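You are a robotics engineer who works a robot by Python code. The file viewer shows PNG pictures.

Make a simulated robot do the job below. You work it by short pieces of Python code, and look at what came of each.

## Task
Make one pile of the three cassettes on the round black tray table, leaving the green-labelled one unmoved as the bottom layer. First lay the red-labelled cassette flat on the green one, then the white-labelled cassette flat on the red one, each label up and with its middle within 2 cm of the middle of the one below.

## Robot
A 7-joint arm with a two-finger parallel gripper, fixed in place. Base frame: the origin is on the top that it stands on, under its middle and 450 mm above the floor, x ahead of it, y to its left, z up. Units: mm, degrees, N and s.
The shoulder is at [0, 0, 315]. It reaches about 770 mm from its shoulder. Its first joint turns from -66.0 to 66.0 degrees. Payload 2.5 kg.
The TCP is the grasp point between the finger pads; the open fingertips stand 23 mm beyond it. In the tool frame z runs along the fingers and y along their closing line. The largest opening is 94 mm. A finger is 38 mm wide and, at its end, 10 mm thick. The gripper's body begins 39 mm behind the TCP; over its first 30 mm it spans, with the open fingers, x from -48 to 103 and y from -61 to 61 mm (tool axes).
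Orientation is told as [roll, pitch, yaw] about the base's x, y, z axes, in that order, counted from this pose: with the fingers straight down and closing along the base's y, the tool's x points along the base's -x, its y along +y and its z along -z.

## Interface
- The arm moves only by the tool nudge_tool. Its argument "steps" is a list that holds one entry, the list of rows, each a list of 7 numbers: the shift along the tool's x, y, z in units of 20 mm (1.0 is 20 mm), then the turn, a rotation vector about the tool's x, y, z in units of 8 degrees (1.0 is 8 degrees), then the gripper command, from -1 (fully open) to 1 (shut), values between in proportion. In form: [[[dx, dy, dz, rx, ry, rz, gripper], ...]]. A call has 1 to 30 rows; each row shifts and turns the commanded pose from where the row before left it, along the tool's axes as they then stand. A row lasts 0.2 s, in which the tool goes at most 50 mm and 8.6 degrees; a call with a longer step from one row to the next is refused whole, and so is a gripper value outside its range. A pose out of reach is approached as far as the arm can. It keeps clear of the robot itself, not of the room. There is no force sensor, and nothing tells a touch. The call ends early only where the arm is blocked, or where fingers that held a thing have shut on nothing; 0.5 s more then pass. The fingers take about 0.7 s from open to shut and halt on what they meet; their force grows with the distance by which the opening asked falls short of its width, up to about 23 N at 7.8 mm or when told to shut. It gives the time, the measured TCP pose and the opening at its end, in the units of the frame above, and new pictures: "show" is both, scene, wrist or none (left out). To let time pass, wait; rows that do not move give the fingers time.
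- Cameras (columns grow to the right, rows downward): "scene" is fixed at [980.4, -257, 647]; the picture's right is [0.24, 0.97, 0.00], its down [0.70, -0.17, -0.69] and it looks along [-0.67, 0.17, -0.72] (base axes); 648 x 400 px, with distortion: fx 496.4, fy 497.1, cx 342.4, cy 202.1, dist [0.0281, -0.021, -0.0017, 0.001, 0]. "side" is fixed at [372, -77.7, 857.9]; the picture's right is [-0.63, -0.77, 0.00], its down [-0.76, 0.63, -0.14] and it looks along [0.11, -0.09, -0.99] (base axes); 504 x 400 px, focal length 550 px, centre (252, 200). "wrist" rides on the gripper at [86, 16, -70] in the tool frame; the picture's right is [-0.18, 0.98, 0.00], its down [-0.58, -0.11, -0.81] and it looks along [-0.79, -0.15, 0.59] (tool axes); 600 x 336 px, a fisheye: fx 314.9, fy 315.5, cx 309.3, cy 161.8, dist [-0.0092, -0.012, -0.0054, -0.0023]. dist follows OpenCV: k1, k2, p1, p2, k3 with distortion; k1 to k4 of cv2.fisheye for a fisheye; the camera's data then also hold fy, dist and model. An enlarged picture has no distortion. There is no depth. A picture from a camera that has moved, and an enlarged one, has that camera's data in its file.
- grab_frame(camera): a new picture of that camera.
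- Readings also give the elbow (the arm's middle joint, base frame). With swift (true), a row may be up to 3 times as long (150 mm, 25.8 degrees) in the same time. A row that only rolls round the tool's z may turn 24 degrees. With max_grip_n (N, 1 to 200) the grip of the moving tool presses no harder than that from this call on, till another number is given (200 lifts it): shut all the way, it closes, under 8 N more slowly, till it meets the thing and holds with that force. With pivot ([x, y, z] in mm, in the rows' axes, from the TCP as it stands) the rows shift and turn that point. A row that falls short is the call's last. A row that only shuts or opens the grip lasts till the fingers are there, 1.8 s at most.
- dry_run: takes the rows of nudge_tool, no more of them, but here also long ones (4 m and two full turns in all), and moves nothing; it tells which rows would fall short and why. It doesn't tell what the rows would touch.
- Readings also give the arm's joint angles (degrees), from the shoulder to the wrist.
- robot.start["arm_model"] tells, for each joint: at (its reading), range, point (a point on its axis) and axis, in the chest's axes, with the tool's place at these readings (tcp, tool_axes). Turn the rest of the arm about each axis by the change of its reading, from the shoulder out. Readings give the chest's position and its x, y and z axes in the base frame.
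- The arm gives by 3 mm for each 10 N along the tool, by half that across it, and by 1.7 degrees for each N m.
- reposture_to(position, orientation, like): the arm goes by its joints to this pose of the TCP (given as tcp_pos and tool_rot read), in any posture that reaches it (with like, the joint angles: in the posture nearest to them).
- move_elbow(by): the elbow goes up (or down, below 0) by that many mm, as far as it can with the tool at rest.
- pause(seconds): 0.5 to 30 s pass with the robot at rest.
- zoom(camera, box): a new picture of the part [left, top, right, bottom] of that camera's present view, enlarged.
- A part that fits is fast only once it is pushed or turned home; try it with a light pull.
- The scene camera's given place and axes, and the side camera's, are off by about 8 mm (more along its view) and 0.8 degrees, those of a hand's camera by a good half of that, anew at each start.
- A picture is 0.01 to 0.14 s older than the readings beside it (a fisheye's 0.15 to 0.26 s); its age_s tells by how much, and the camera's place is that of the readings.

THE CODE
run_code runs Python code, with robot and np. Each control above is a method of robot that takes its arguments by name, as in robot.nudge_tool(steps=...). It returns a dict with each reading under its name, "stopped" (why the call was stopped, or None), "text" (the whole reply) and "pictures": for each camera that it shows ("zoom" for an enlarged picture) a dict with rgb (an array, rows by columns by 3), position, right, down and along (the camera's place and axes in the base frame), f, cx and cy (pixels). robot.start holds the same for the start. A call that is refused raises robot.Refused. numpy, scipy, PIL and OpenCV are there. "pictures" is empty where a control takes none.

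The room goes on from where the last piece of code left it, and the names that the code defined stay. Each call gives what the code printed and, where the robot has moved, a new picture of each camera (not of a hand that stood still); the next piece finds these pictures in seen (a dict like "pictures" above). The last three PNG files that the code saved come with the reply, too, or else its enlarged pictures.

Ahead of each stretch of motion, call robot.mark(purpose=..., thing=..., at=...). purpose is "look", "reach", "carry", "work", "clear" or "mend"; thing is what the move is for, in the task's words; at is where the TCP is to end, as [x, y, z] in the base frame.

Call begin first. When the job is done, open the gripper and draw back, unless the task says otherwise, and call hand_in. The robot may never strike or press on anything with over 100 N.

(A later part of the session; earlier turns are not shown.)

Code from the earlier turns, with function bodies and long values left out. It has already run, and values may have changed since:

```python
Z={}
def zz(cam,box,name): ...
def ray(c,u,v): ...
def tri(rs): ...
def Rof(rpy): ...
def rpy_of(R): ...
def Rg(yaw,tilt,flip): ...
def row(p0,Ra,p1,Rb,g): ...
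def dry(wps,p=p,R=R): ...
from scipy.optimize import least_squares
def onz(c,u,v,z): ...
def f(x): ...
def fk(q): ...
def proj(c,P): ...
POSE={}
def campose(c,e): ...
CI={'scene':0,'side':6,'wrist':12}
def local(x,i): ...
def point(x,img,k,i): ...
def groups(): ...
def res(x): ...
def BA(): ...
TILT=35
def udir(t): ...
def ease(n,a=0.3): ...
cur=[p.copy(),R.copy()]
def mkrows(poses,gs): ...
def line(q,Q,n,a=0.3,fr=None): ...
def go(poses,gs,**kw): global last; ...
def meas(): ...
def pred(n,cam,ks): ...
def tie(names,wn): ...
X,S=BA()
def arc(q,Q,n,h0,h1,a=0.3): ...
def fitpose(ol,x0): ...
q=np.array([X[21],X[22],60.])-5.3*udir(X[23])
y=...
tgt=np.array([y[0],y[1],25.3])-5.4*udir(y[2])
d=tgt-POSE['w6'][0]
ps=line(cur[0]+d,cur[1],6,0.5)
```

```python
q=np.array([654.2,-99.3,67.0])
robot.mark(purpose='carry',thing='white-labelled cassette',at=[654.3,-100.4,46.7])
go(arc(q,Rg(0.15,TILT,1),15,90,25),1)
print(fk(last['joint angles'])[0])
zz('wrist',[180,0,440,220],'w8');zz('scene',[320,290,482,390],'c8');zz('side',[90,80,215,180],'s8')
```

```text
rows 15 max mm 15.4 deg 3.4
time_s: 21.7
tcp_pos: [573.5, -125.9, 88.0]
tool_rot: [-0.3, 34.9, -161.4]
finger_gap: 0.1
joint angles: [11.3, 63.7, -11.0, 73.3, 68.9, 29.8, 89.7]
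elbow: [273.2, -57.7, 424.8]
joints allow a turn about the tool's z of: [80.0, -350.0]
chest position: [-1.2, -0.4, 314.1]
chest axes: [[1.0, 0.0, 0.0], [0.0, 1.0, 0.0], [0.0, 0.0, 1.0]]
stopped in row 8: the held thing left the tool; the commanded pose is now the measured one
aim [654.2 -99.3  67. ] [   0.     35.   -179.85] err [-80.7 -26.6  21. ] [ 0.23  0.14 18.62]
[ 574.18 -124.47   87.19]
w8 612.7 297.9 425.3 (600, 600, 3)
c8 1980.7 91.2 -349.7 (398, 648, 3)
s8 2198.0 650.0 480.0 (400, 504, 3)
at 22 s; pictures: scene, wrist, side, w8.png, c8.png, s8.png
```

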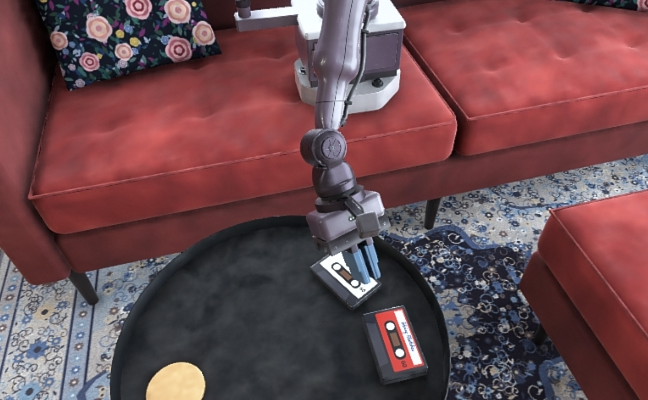

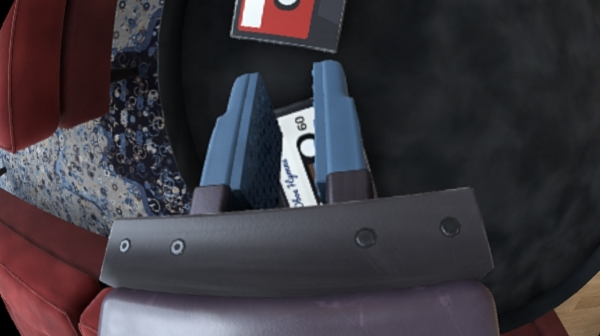

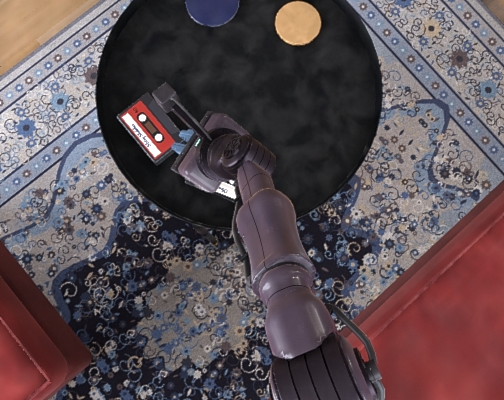

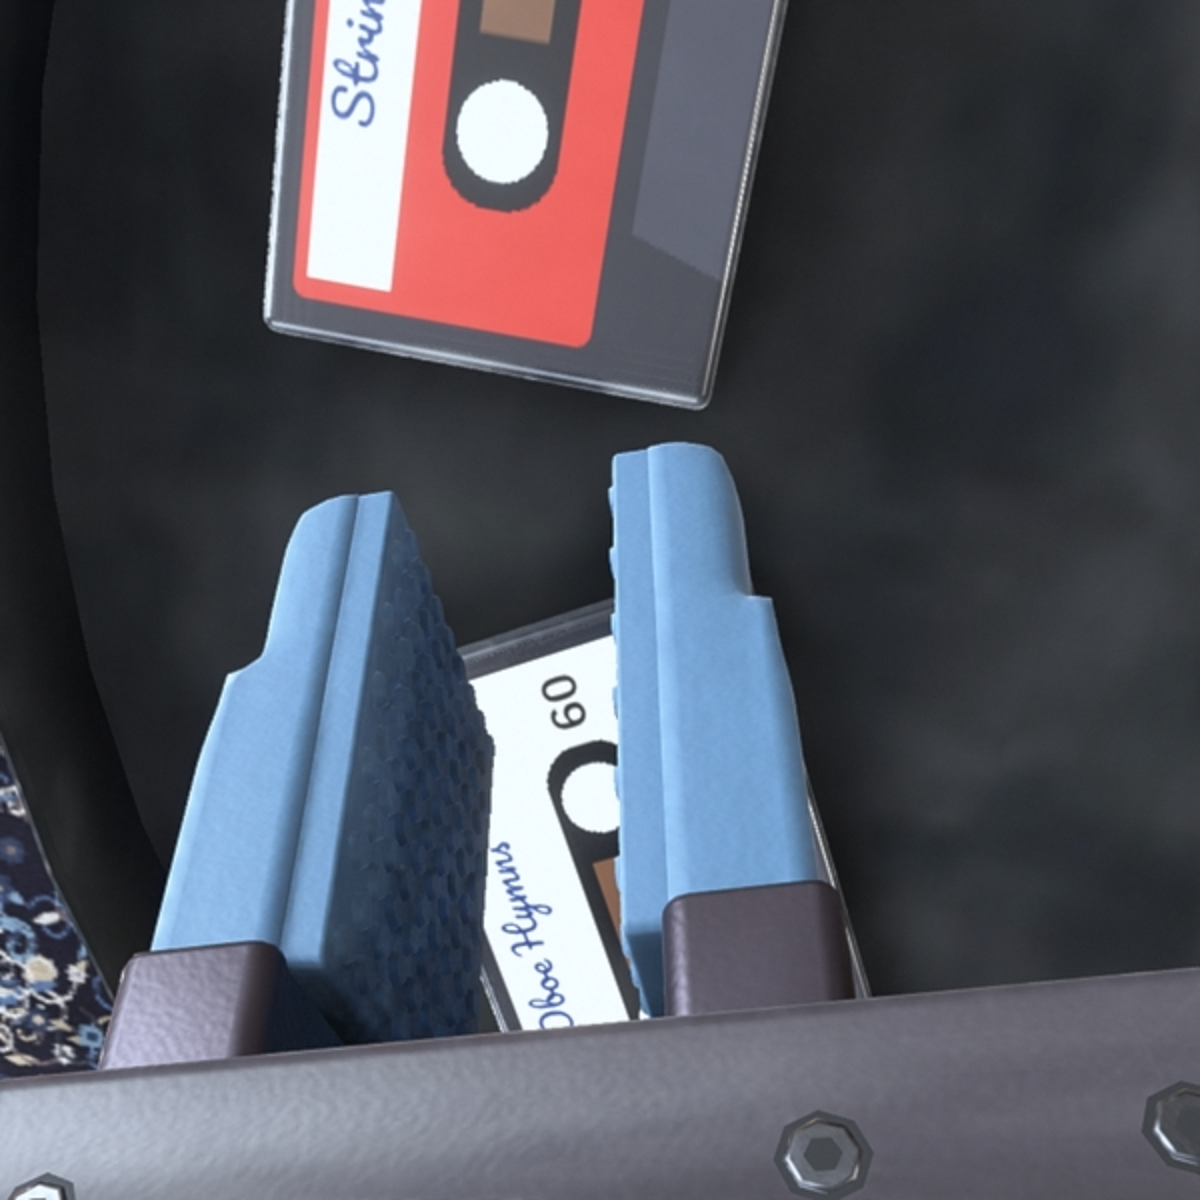

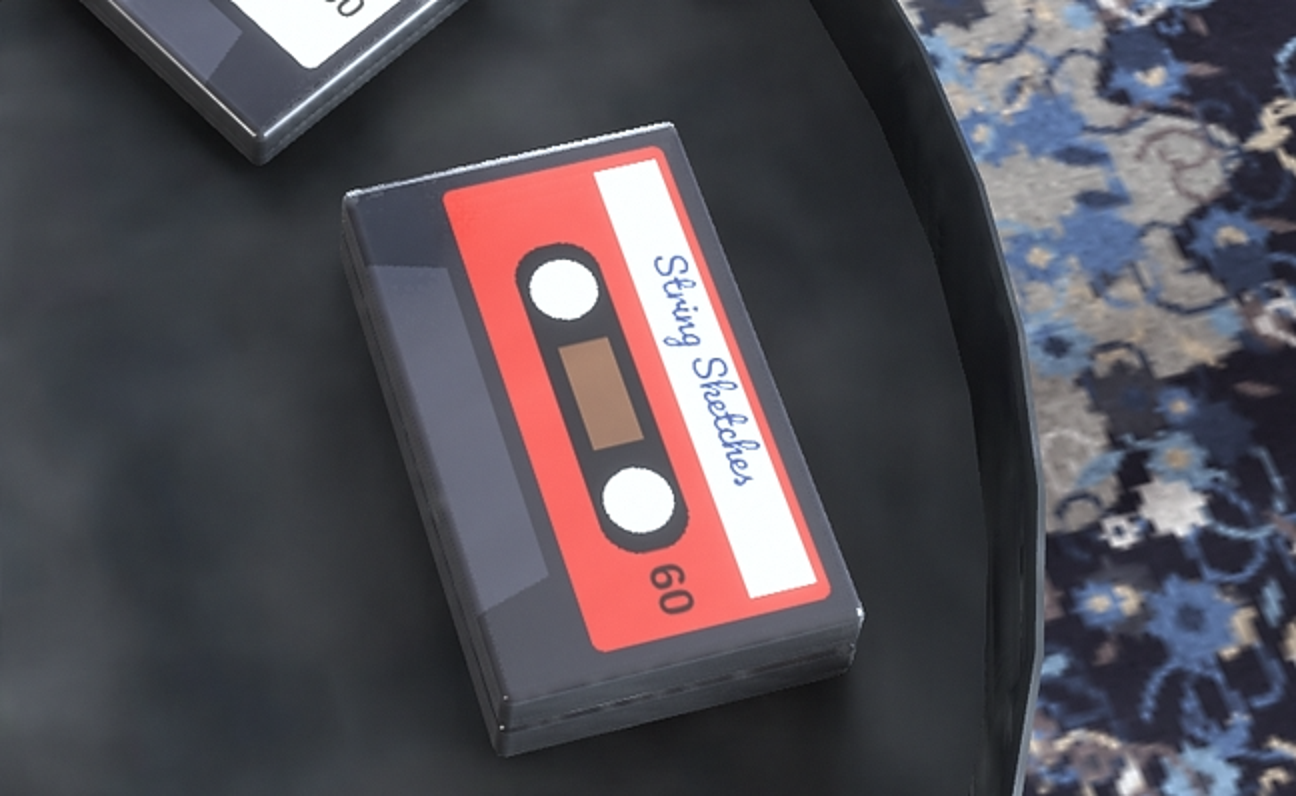

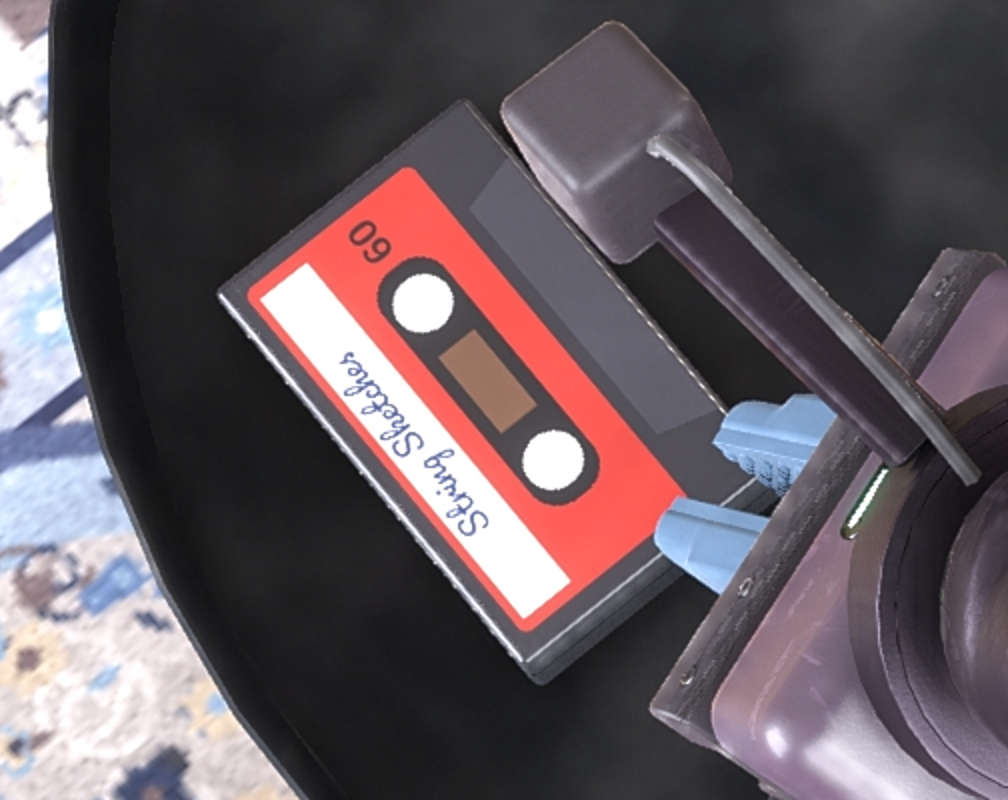

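```python
g=robot.grab_frame(camera='wrist');print(g['text'],g['pictures']['wrist']['position'])
zz('scene',[280,225,426,315],'c9');zz('side',[160,120,273,210],'s9');zz('wrist',[240,80,390,220],'w9')
POSE['w9']=meas();POSE['w8']=meas();tie(['w9','w8'],'w9')
pred('c9','scene','w');pred('s9','side','w');pred('w9','wrist','w')
```

```text
taken [ 609.8 -130.3  194.2]
c9 2198.4 277.1 -101.4 (398, 648, 3)
s9 2442.2 409.8 355.6 (400, 504, 3)
w9 1205.6 276.1 348.3 (600, 600, 3)
reading [ 573.5 -125.9   88. ] by camera [ 575.64 -124.53   87.65]
c9 w [(0, (489, 373)), (1, (652, 511)), (2, (501, 192)), (3, (889, 510)), (4, (634, 725)), (5, (247, 381))]
s9 w [(0, (666, 531)), (1, (448, 451)), (2, (758, 743)), (3, (238, 553)), (4, (364, 230)), (5, (880, 417))]
w9 w [(0, (756, 1031)), (1, (596, 604)), (2, (549, 1376)), (3, (140, 400)), (4, (865, 142)), (5, (1208, 1212))]
at 22 s; pictures: c9.png, s9.png, w9.png
```

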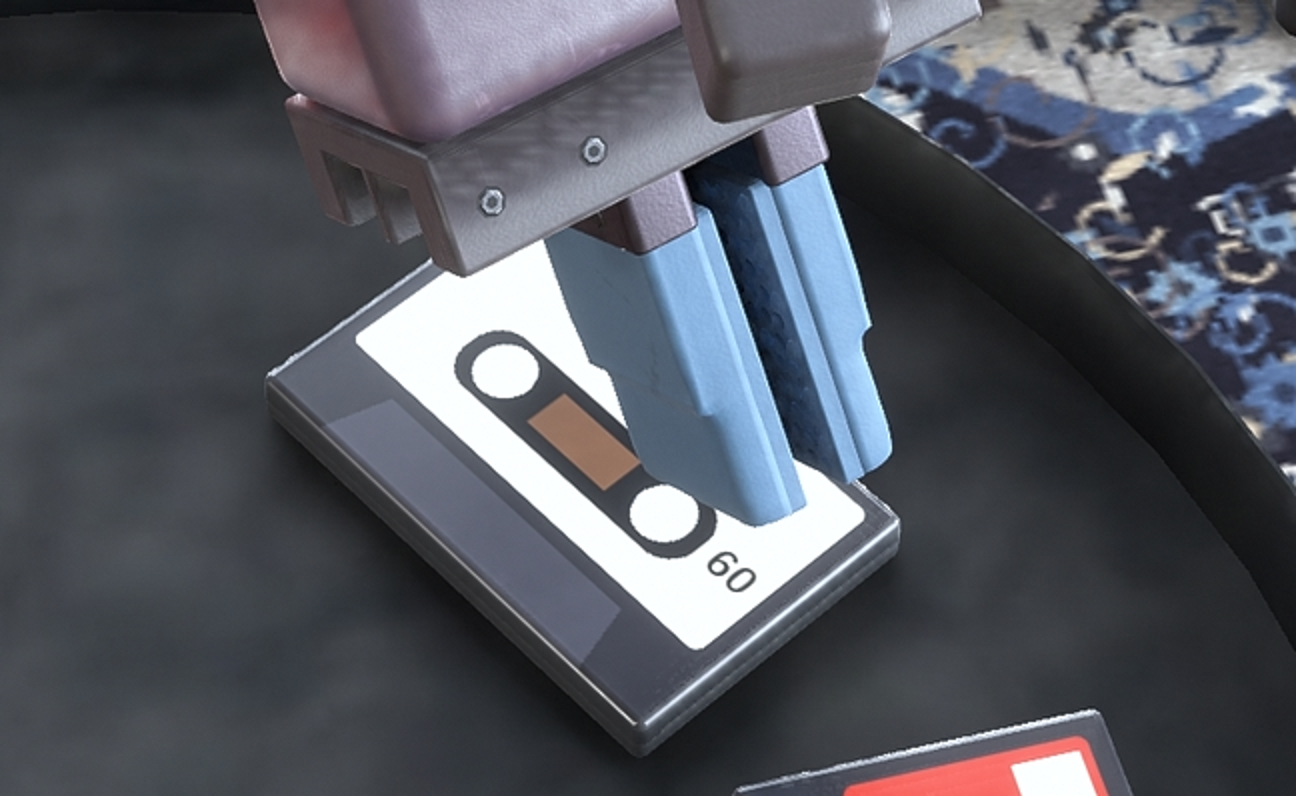

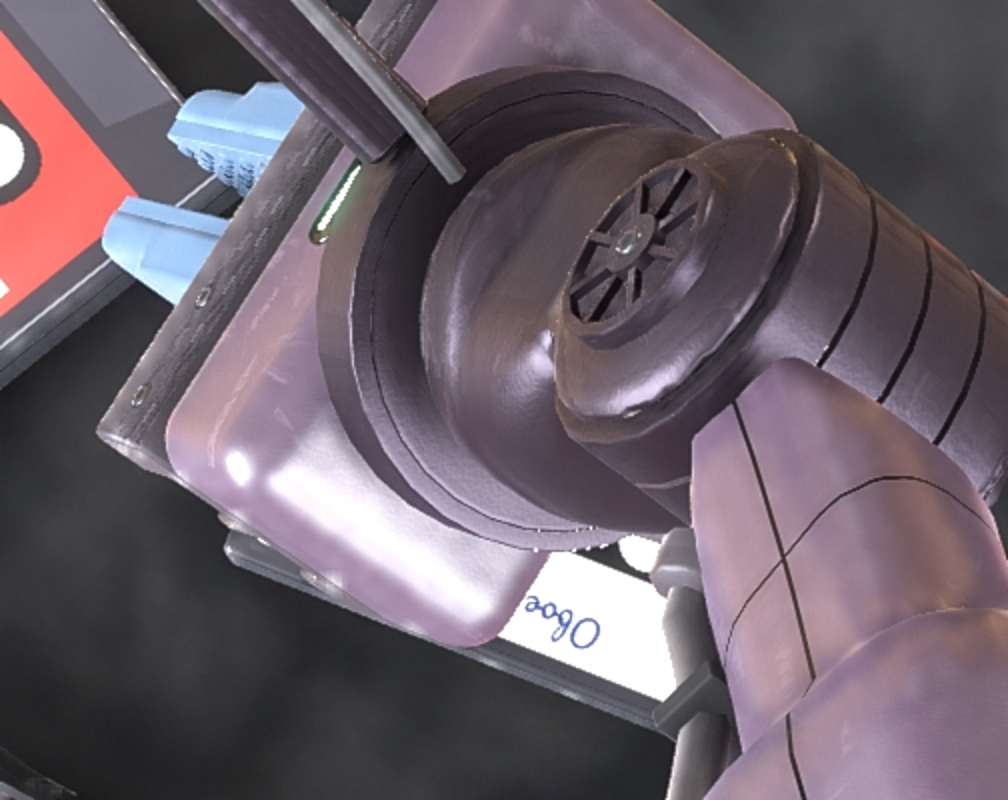

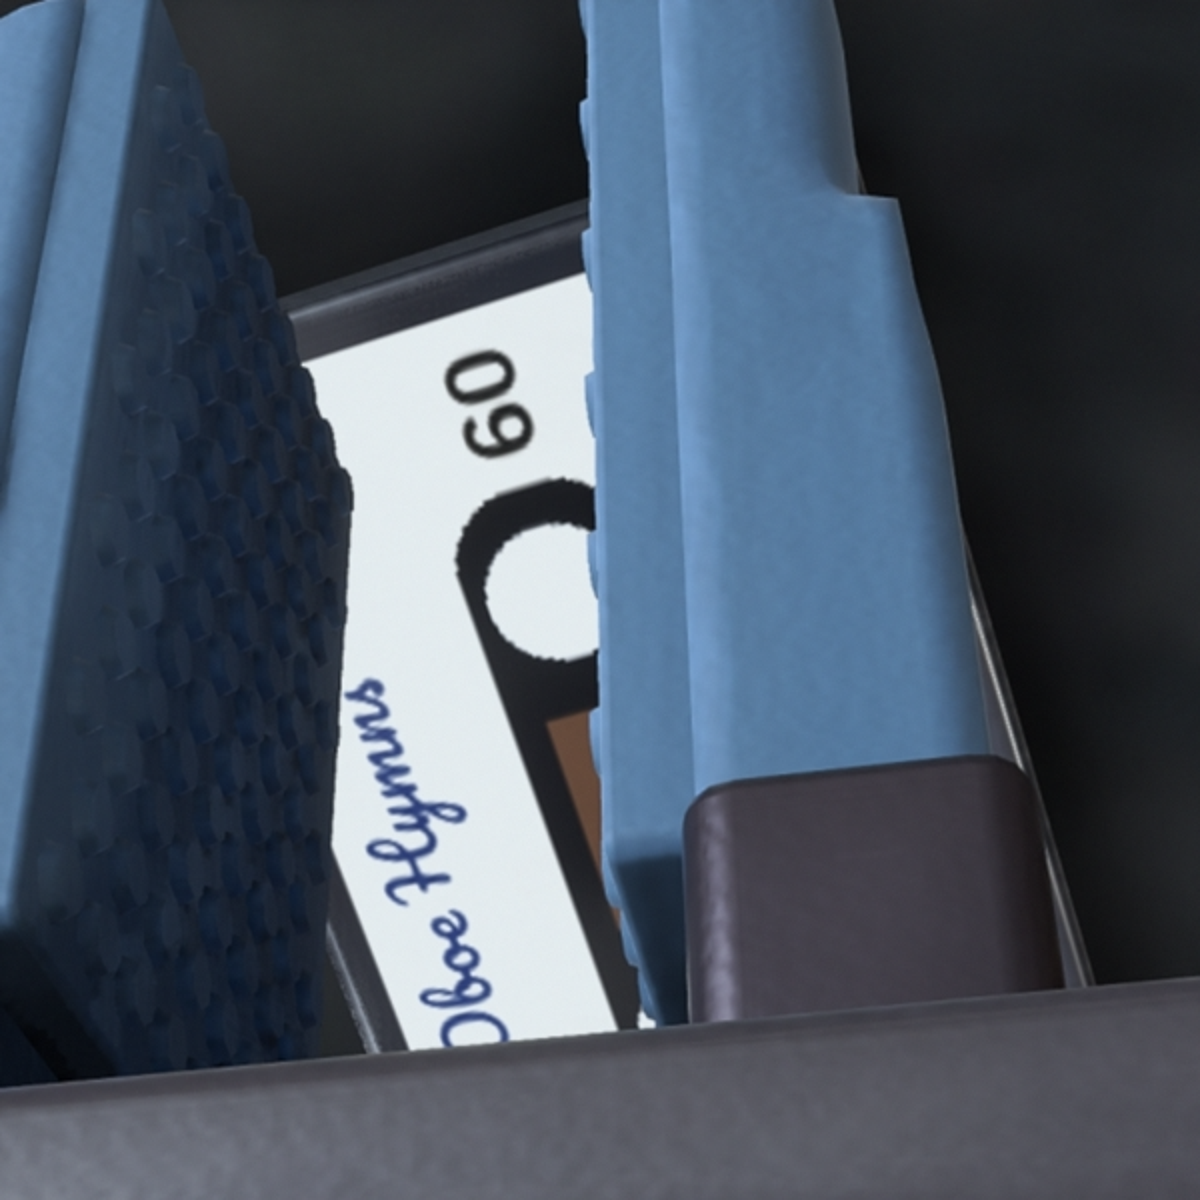

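```python
def f(y):
    x=X.copy();x[18:21]=y
    return np.concatenate([(2*proj(campose(Z['c9'],X[0:6]),point(x,'c9','g',i))-[u,v])/s for i,u,v,s in [(0,505,371,1),(1,665,513,1),(3,902,517,3),(4,641,726,3),(5,265,377,3)]])
s=least_squares(f,X[21:24]);W=s.x;print(W,X[21:24],abs(s.fun).max())
cur[0]=POSE['w9'][0].copy();cur[1]=meas()[1]
q=np.array([W[0]-1.0,W[1]+0.8,60.])-4.5*udir(W[2])
robot.mark(purpose='mend',thing='white-labelled cassette',at=[float(q[0]),float(q[1]),24.7])
go(line(q,Rg(W[2],TILT,1),8,0.5),-0.82)
print(fk(last['joint angles'])[0])
zz('wrist',[180,0,440,220],'w10');zz('scene',[270,200,432,300],'c10')
POSE['w10']=meas();tie(['w10'],'w10')
```

```text
[ 531.28 -138.23   28.59] [ 530.61 -140.74   29.91] 0.4164348721739657
rows 8 max mm 11.0 deg 1.9
time_s: 23.7
tcp_pos: [526.1, -138.9, 59.1]
tool_rot: [0.2, 35.0, -151.7]
finger_gap: 85.7
joint angles: [20.1, 63.0, -4.1, 81.6, 71.9, 31.0, 68.0]
elbow: [264.5, -98.5, 426.6]
joints allow a turn about the tool's z of: [100.0, -330.0]
chest position: [-1.2, -0.4, 314.1]
chest axes: [[1.0, 0.0, 0.0], [0.0, 1.0, 0.0], [0.0, 0.0, 1.0]]
aim [ 526.32 -139.58   60.  ] [   0.     35.   -151.41] err [-0.22  0.68 -0.9 ] [-0.14 -0.08 -0.41]
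[ 524.78 -138.88   58.5 ]
w10 612.7 297.9 425.3 (600, 600, 3)
c10 1977.3 290.0 8.3 (398, 648, 3)
reading [ 526.1 -138.9   59.1] by camera [ 526.38 -138.68   58.89]
at 24 s; pictures: scene, wrist, side, w10.png, c10.png
```

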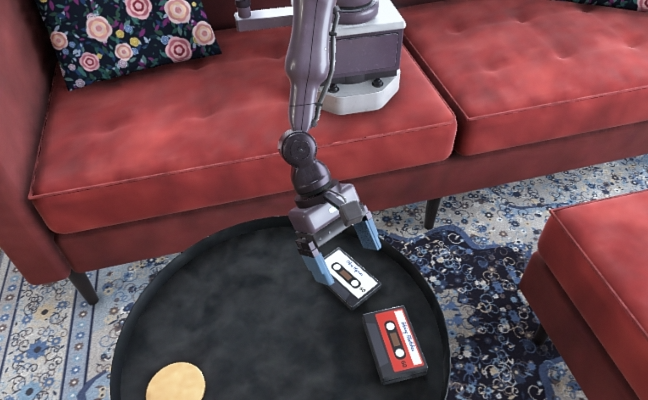

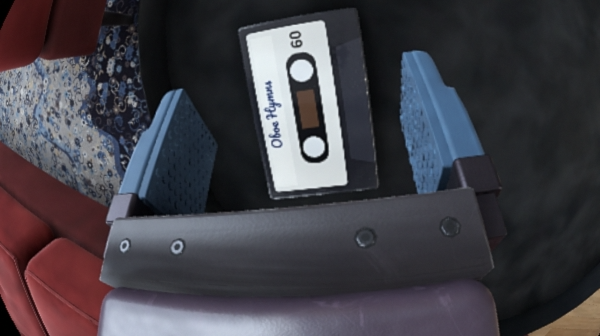

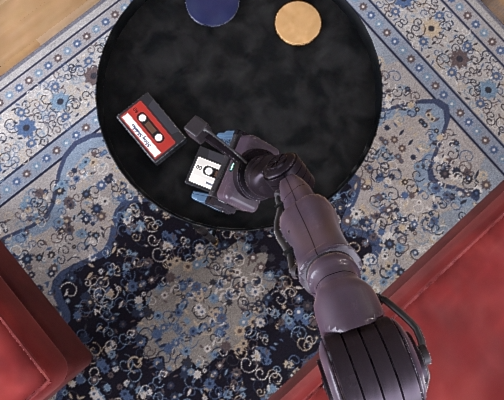

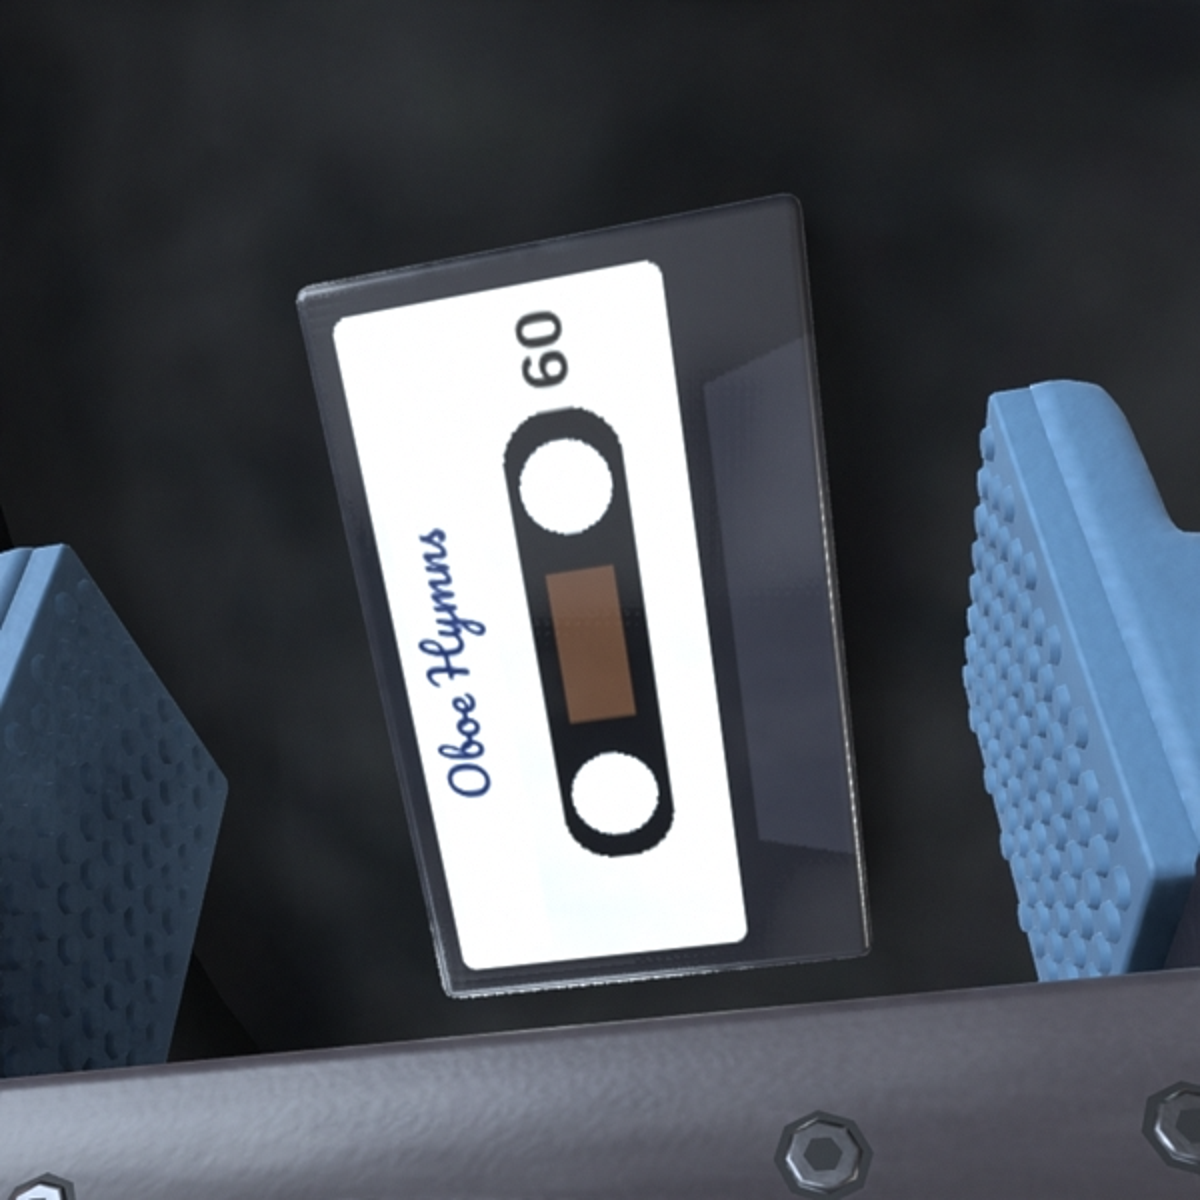

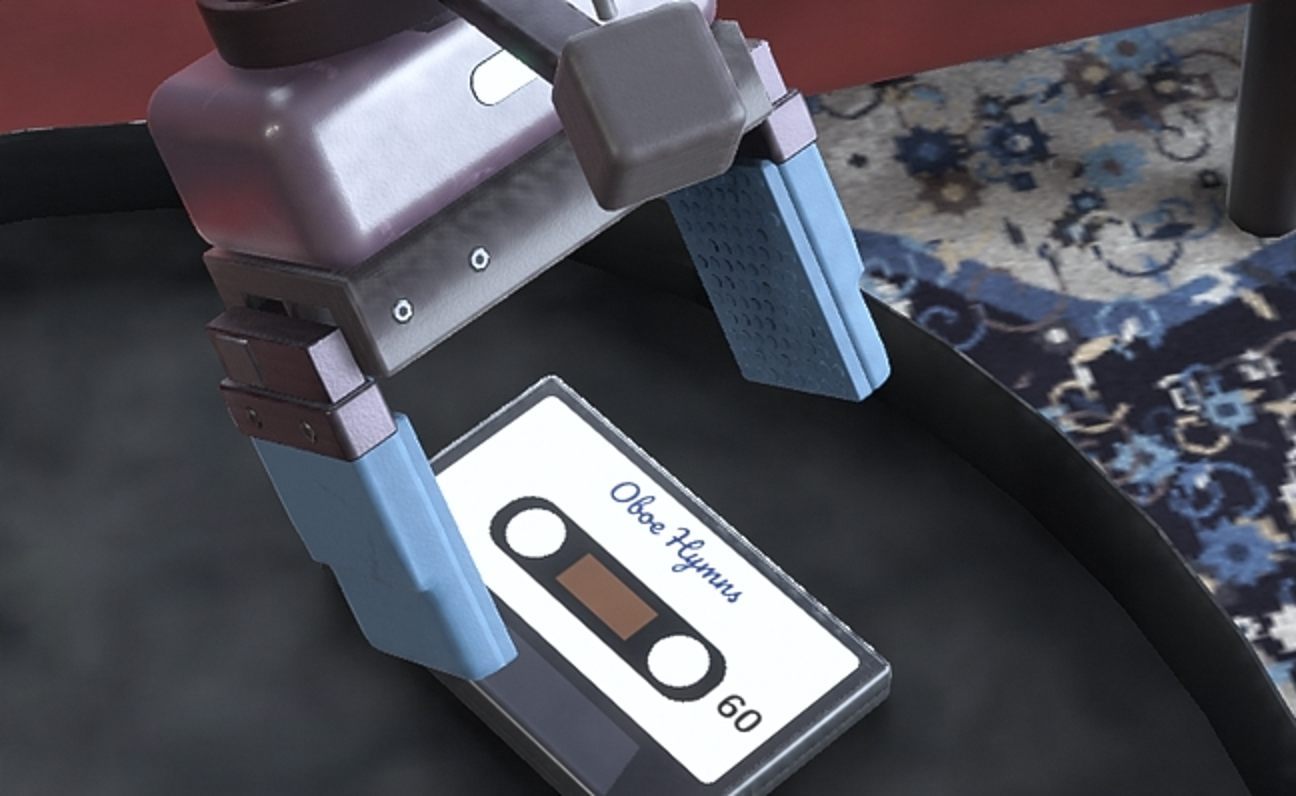

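```python
y=fitpose([('w10','wrist',0,615,793,1.5),('w10','wrist',1,566,486,1.5),('w10','wrist',2,445,997,4),('w10','wrist',3,297,290,4),('w10','wrist',4,798,193,4),('w10','wrist',5,870,956,4)],[530,-141,30,4])
tgt=np.array([y[0],y[1],24.8])-3.0*udir(y[2]);d=tgt-POSE['w10'][0];print(tgt,d)
assert np.abs(d[:2]).max()<5 and abs(y[3]-4.2)<1.5
robot.mark(purpose='mend',thing='white-labelled cassette',at=[float(v) for v in tgt])
ps=line(cur[0]+d,cur[1],6,0.5)
go(ps+[ps[-1]]*6,[-0.82]*7+[1]*5)
print(fk(last['joint angles'])[0])
zz('wrist',[180,0,440,220],'w11');zz('scene',[270,200,432,300],'c11')
POSE['w11']=meas();tie(['w11'],'w11')
```

```text
pose [ 530.54 -136.87   28.4     3.97] res 0.41722655319671276
[ 527.9  -138.29   24.8 ] [  1.66   0.5  -34.19]
rows 12 max mm 8.6 deg 0.0
time_s: 26.5
tcp_pos: [529.1, -138.2, 26.3]
tool_rot: [0.1, 34.9, -151.8]
finger_gap: 62.8
joint angles: [21.0, 68.4, -2.5, 77.7, 73.4, 29.6, 65.6]
elbow: [265.9, -103.9, 399.6]
joints allow a turn about the tool's z of: [110.0, -330.0]
chest position: [-1.2, -0.4, 314.1]
chest axes: [[1.0, 0.0, 0.0], [0.0, 1.0, 0.0], [0.0, 0.0, 1.0]]
aim [ 527.99 -139.08   25.81] [   0.     35.   -151.41] err [1.11 0.88 0.49] [-0.12  0.05 -0.45]
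[ 528.66 -138.07   26.47]
w11 612.7 297.9 425.3 (600, 600, 3)
c11 1977.3 290.0 8.3 (398, 648, 3)
reading [ 529.1 -138.2   26.3] by camera [ 529.05 -138.6    27.06]
at 27 s; pictures: scene, wrist, side, w11.png, c11.png
```

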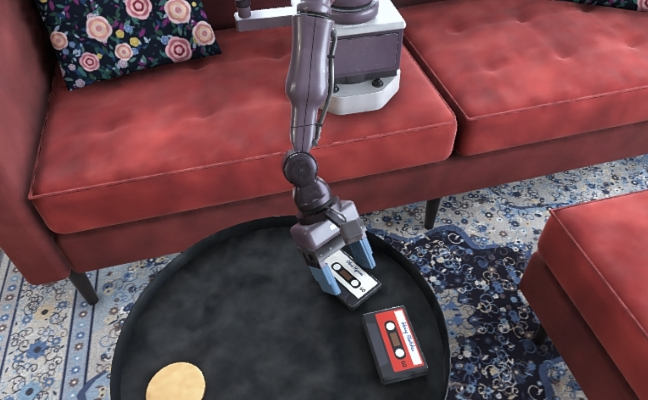

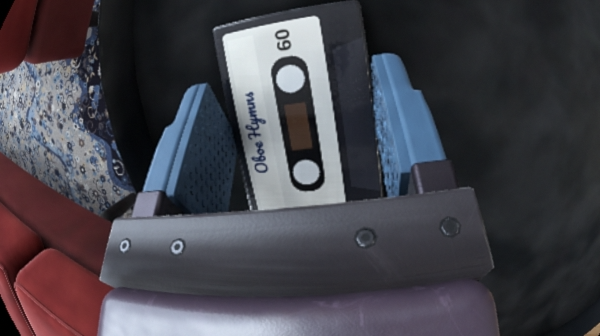

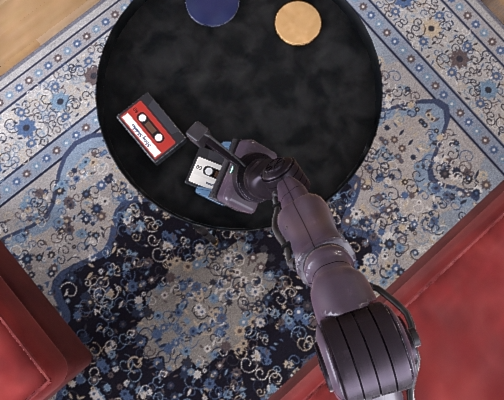

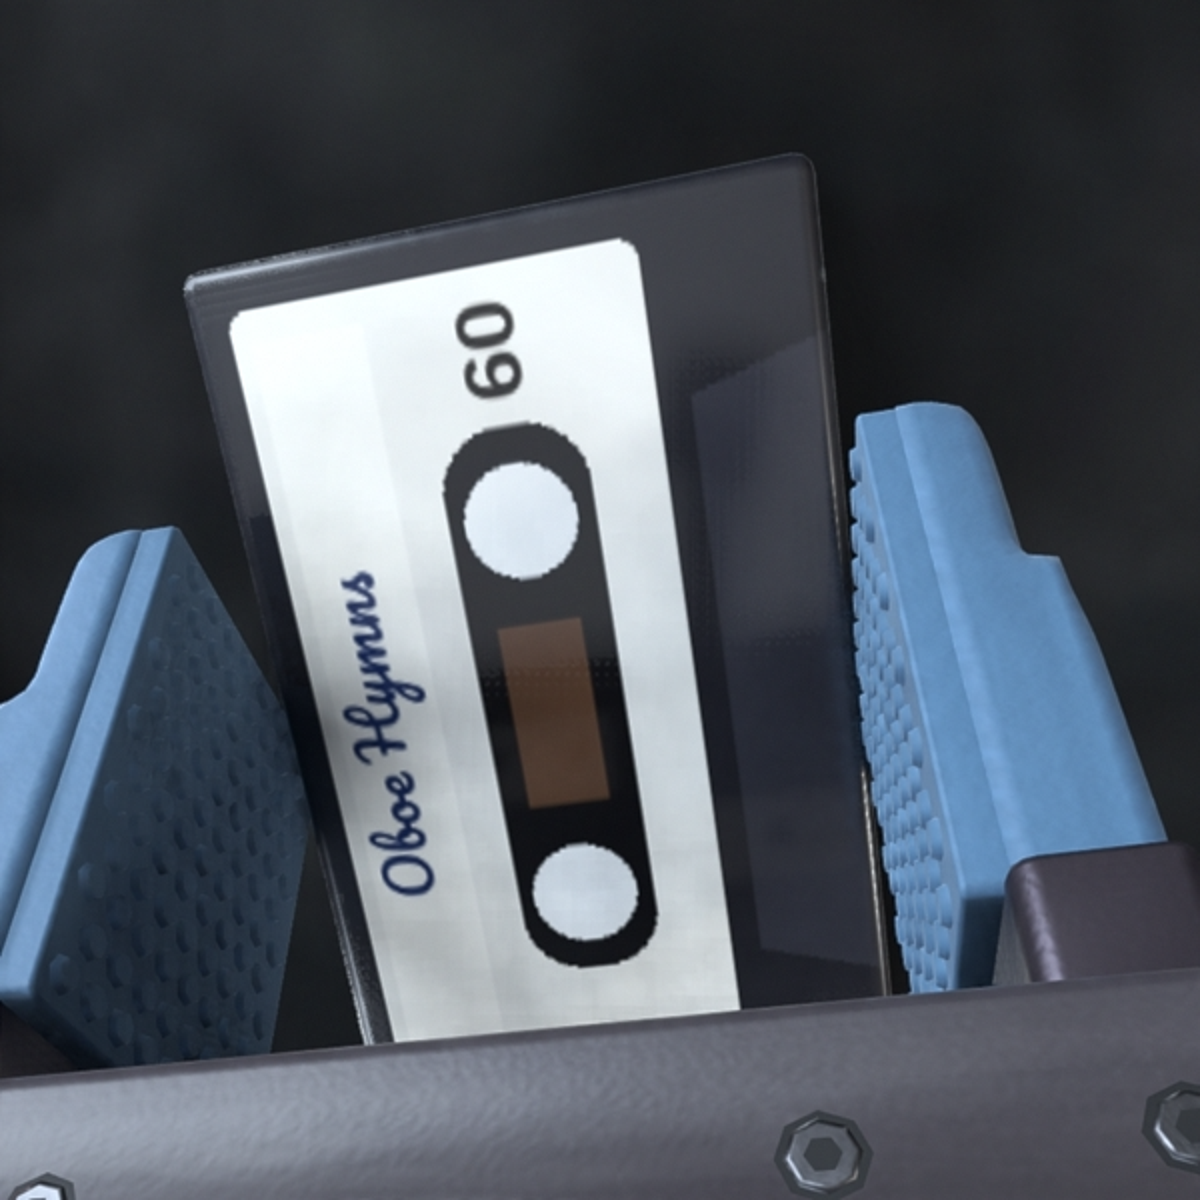

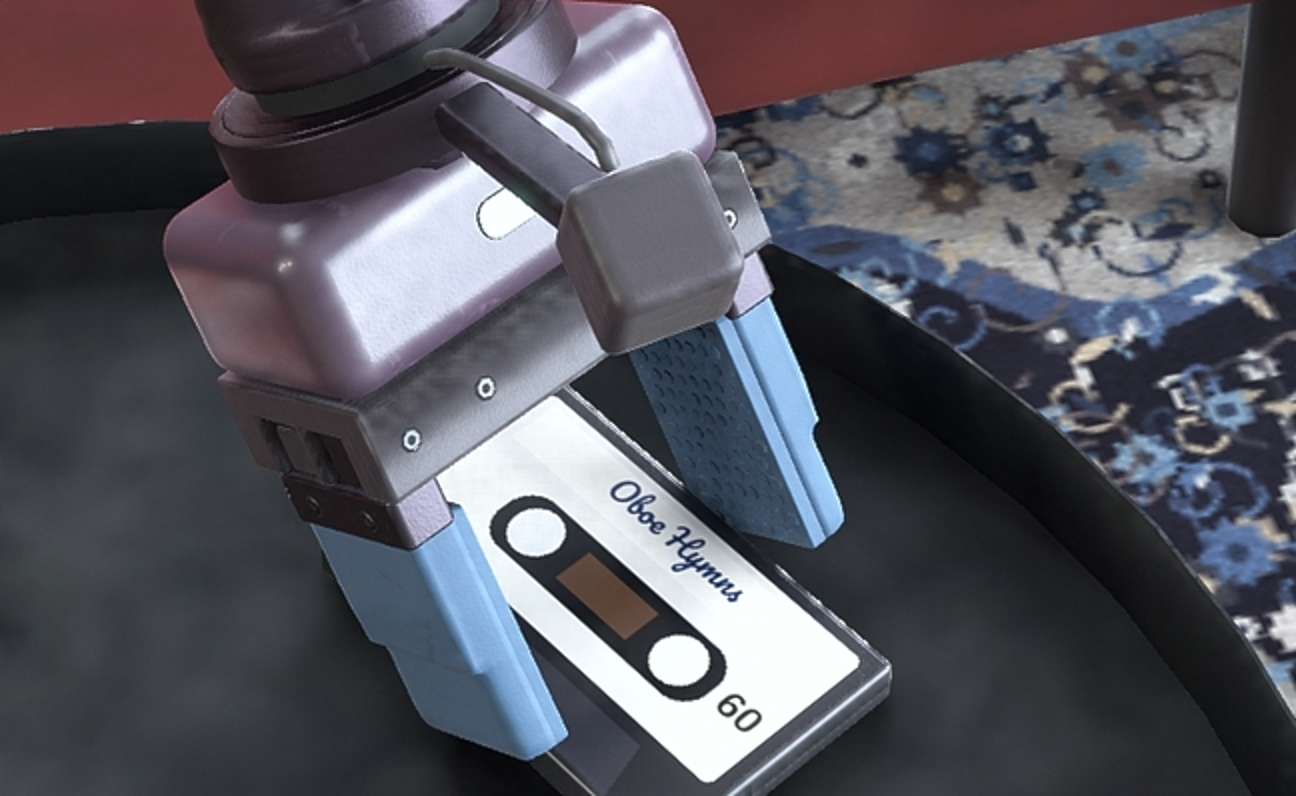

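```python
y=fitpose([('w11','wrist',0,586,891,1.5),('w11','wrist',1,521,520,1.5),('w11','wrist',3,184,278,4),('w11','wrist',4,810,152,4)],[530,-141,30,4])
relW=POSE['w11'][1].T@(np.array([y[0],y[1],y[3]])-POSE['w11'][0])
y=fitpose([('w11','wrist',0,581,872,1.5),('w11','wrist',1,517,495,1.5),('w11','wrist',3,178,248,4),('w11','wrist',4,810,123,4)],[530,-141,30,4])
relR=POSE['w11'][1].T@(np.array([y[0],y[1],y[3]])-POSE['w11'][0])
print(Rg(0,35,1)@relW,Rg(0,35,1)@relR)
robot.mark(purpose='carry',thing='white-labelled cassette',at=[658.0,-100.4,48.5])
go(line(cur[0]+[4,1,37],cur[1],8,0.5),1)
zz('wrist',[180,0,440,220],'w12')
```

```text
pose [ 531.61 -136.79   28.5     5.03] res 0.6880031656816357
pose [ 533.81 -135.57   28.18    5.42] res 0.7538107896664883
[  3.04   0.26 -21.65] [  5.55   0.29 -21.25]
rows 8 max mm 7.1 deg 0.0
time_s: 28.6
tcp_pos: [532.8, -135.4, 62.4]
tool_rot: [0.1, 34.9, -151.8]
finger_gap: 62.8
joint angles: [19.2, 63.1, -4.6, 80.2, 70.7, 31.4, 70.4]
elbow: [260.9, -93.5, 426.2]
joints allow a turn about the tool's z of: [100.0, -330.0]
chest position: [-1.2, -0.4, 314.1]
chest axes: [[1.0, 0.0, 0.0], [0.0, 1.0, 0.0], [0.0, 0.0, 1.0]]
aim [ 531.99 -138.08   62.81] [   0.     35.   -151.41] err [ 0.81  2.68 -0.41] [-0.12  0.05 -0.45]
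w12 612.7 297.9 425.3 (600, 600, 3)
at 29 s; pictures: scene, wrist, side, w12.png
```

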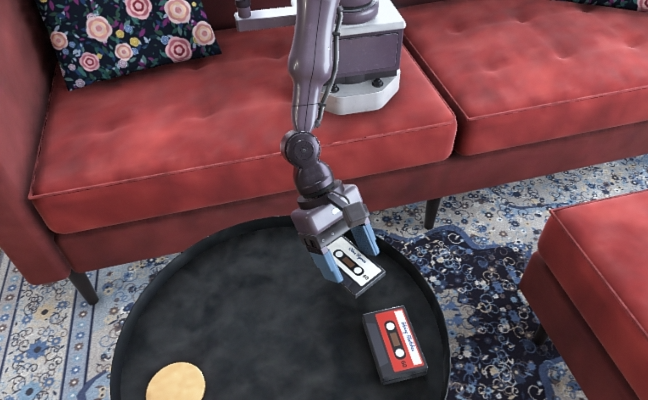

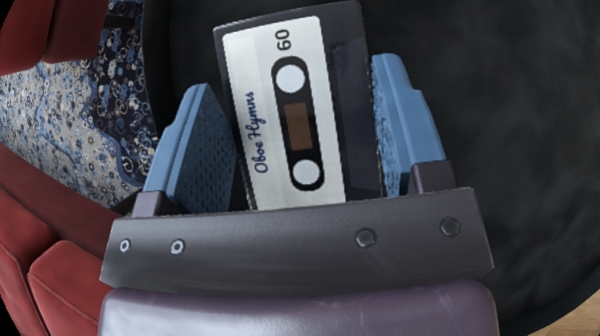

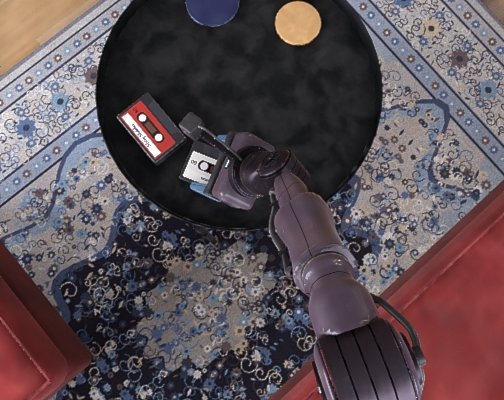

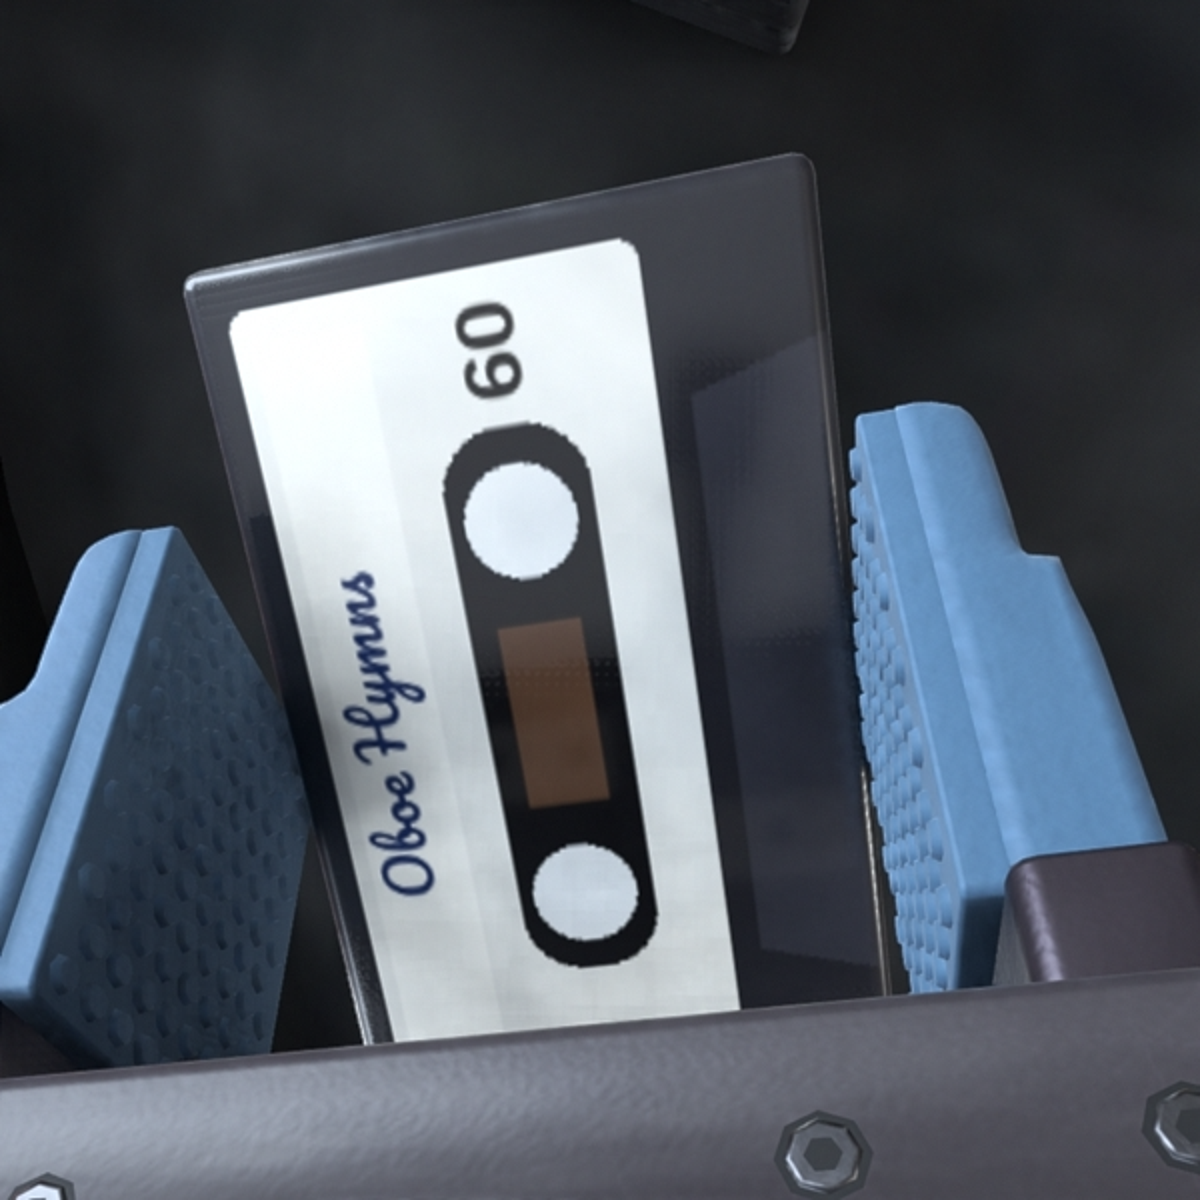

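```python
q=np.array([657.4,-101.3,62.0])
go(arc(q,Rg(0.3,TILT,1),13,8,8,0.4),1)
print(fk(last['joint angles'])[0])
zz('wrist',[180,0,440,220],'w13');zz('scene',[320,290,482,390],'c13');zz('side',[90,80,215,180],'s13')
```

```text
rows 13 max mm 14.4 deg 3.1
time_s: 31.5
tcp_pos: [654.3, -101.9, 61.6]
tool_rot: [0.1, 34.9, -179.6]
finger_gap: 62.8
joint angles: [-0.4, 82.6, -29.9, 43.1, 60.8, 30.3, 137.8]
elbow: [302.7, -9.8, 326.9]
joints allow a turn about the tool's z of: [30.0, -360.0]
chest position: [-1.2, -0.4, 314.1]
chest axes: [[1.0, 0.0, 0.0], [0.0, 1.0, 0.0], [0.0, 0.0, 1.0]]
aim [ 657.4 -101.3   62. ] [   0.    35.  -179.7] err [-3.1 -0.6 -0.4] [-0.08  0.1   0.04]
[ 655.61 -101.63   61.48]
w13 612.7 297.9 425.3 (600, 600, 3)
c13 1980.7 91.2 -349.7 (398, 648, 3)
s13 2198.0 650.0 480.0 (400, 504, 3)
at 32 s; pictures: scene, wrist, side, w13.png, c13.png, s13.png
```

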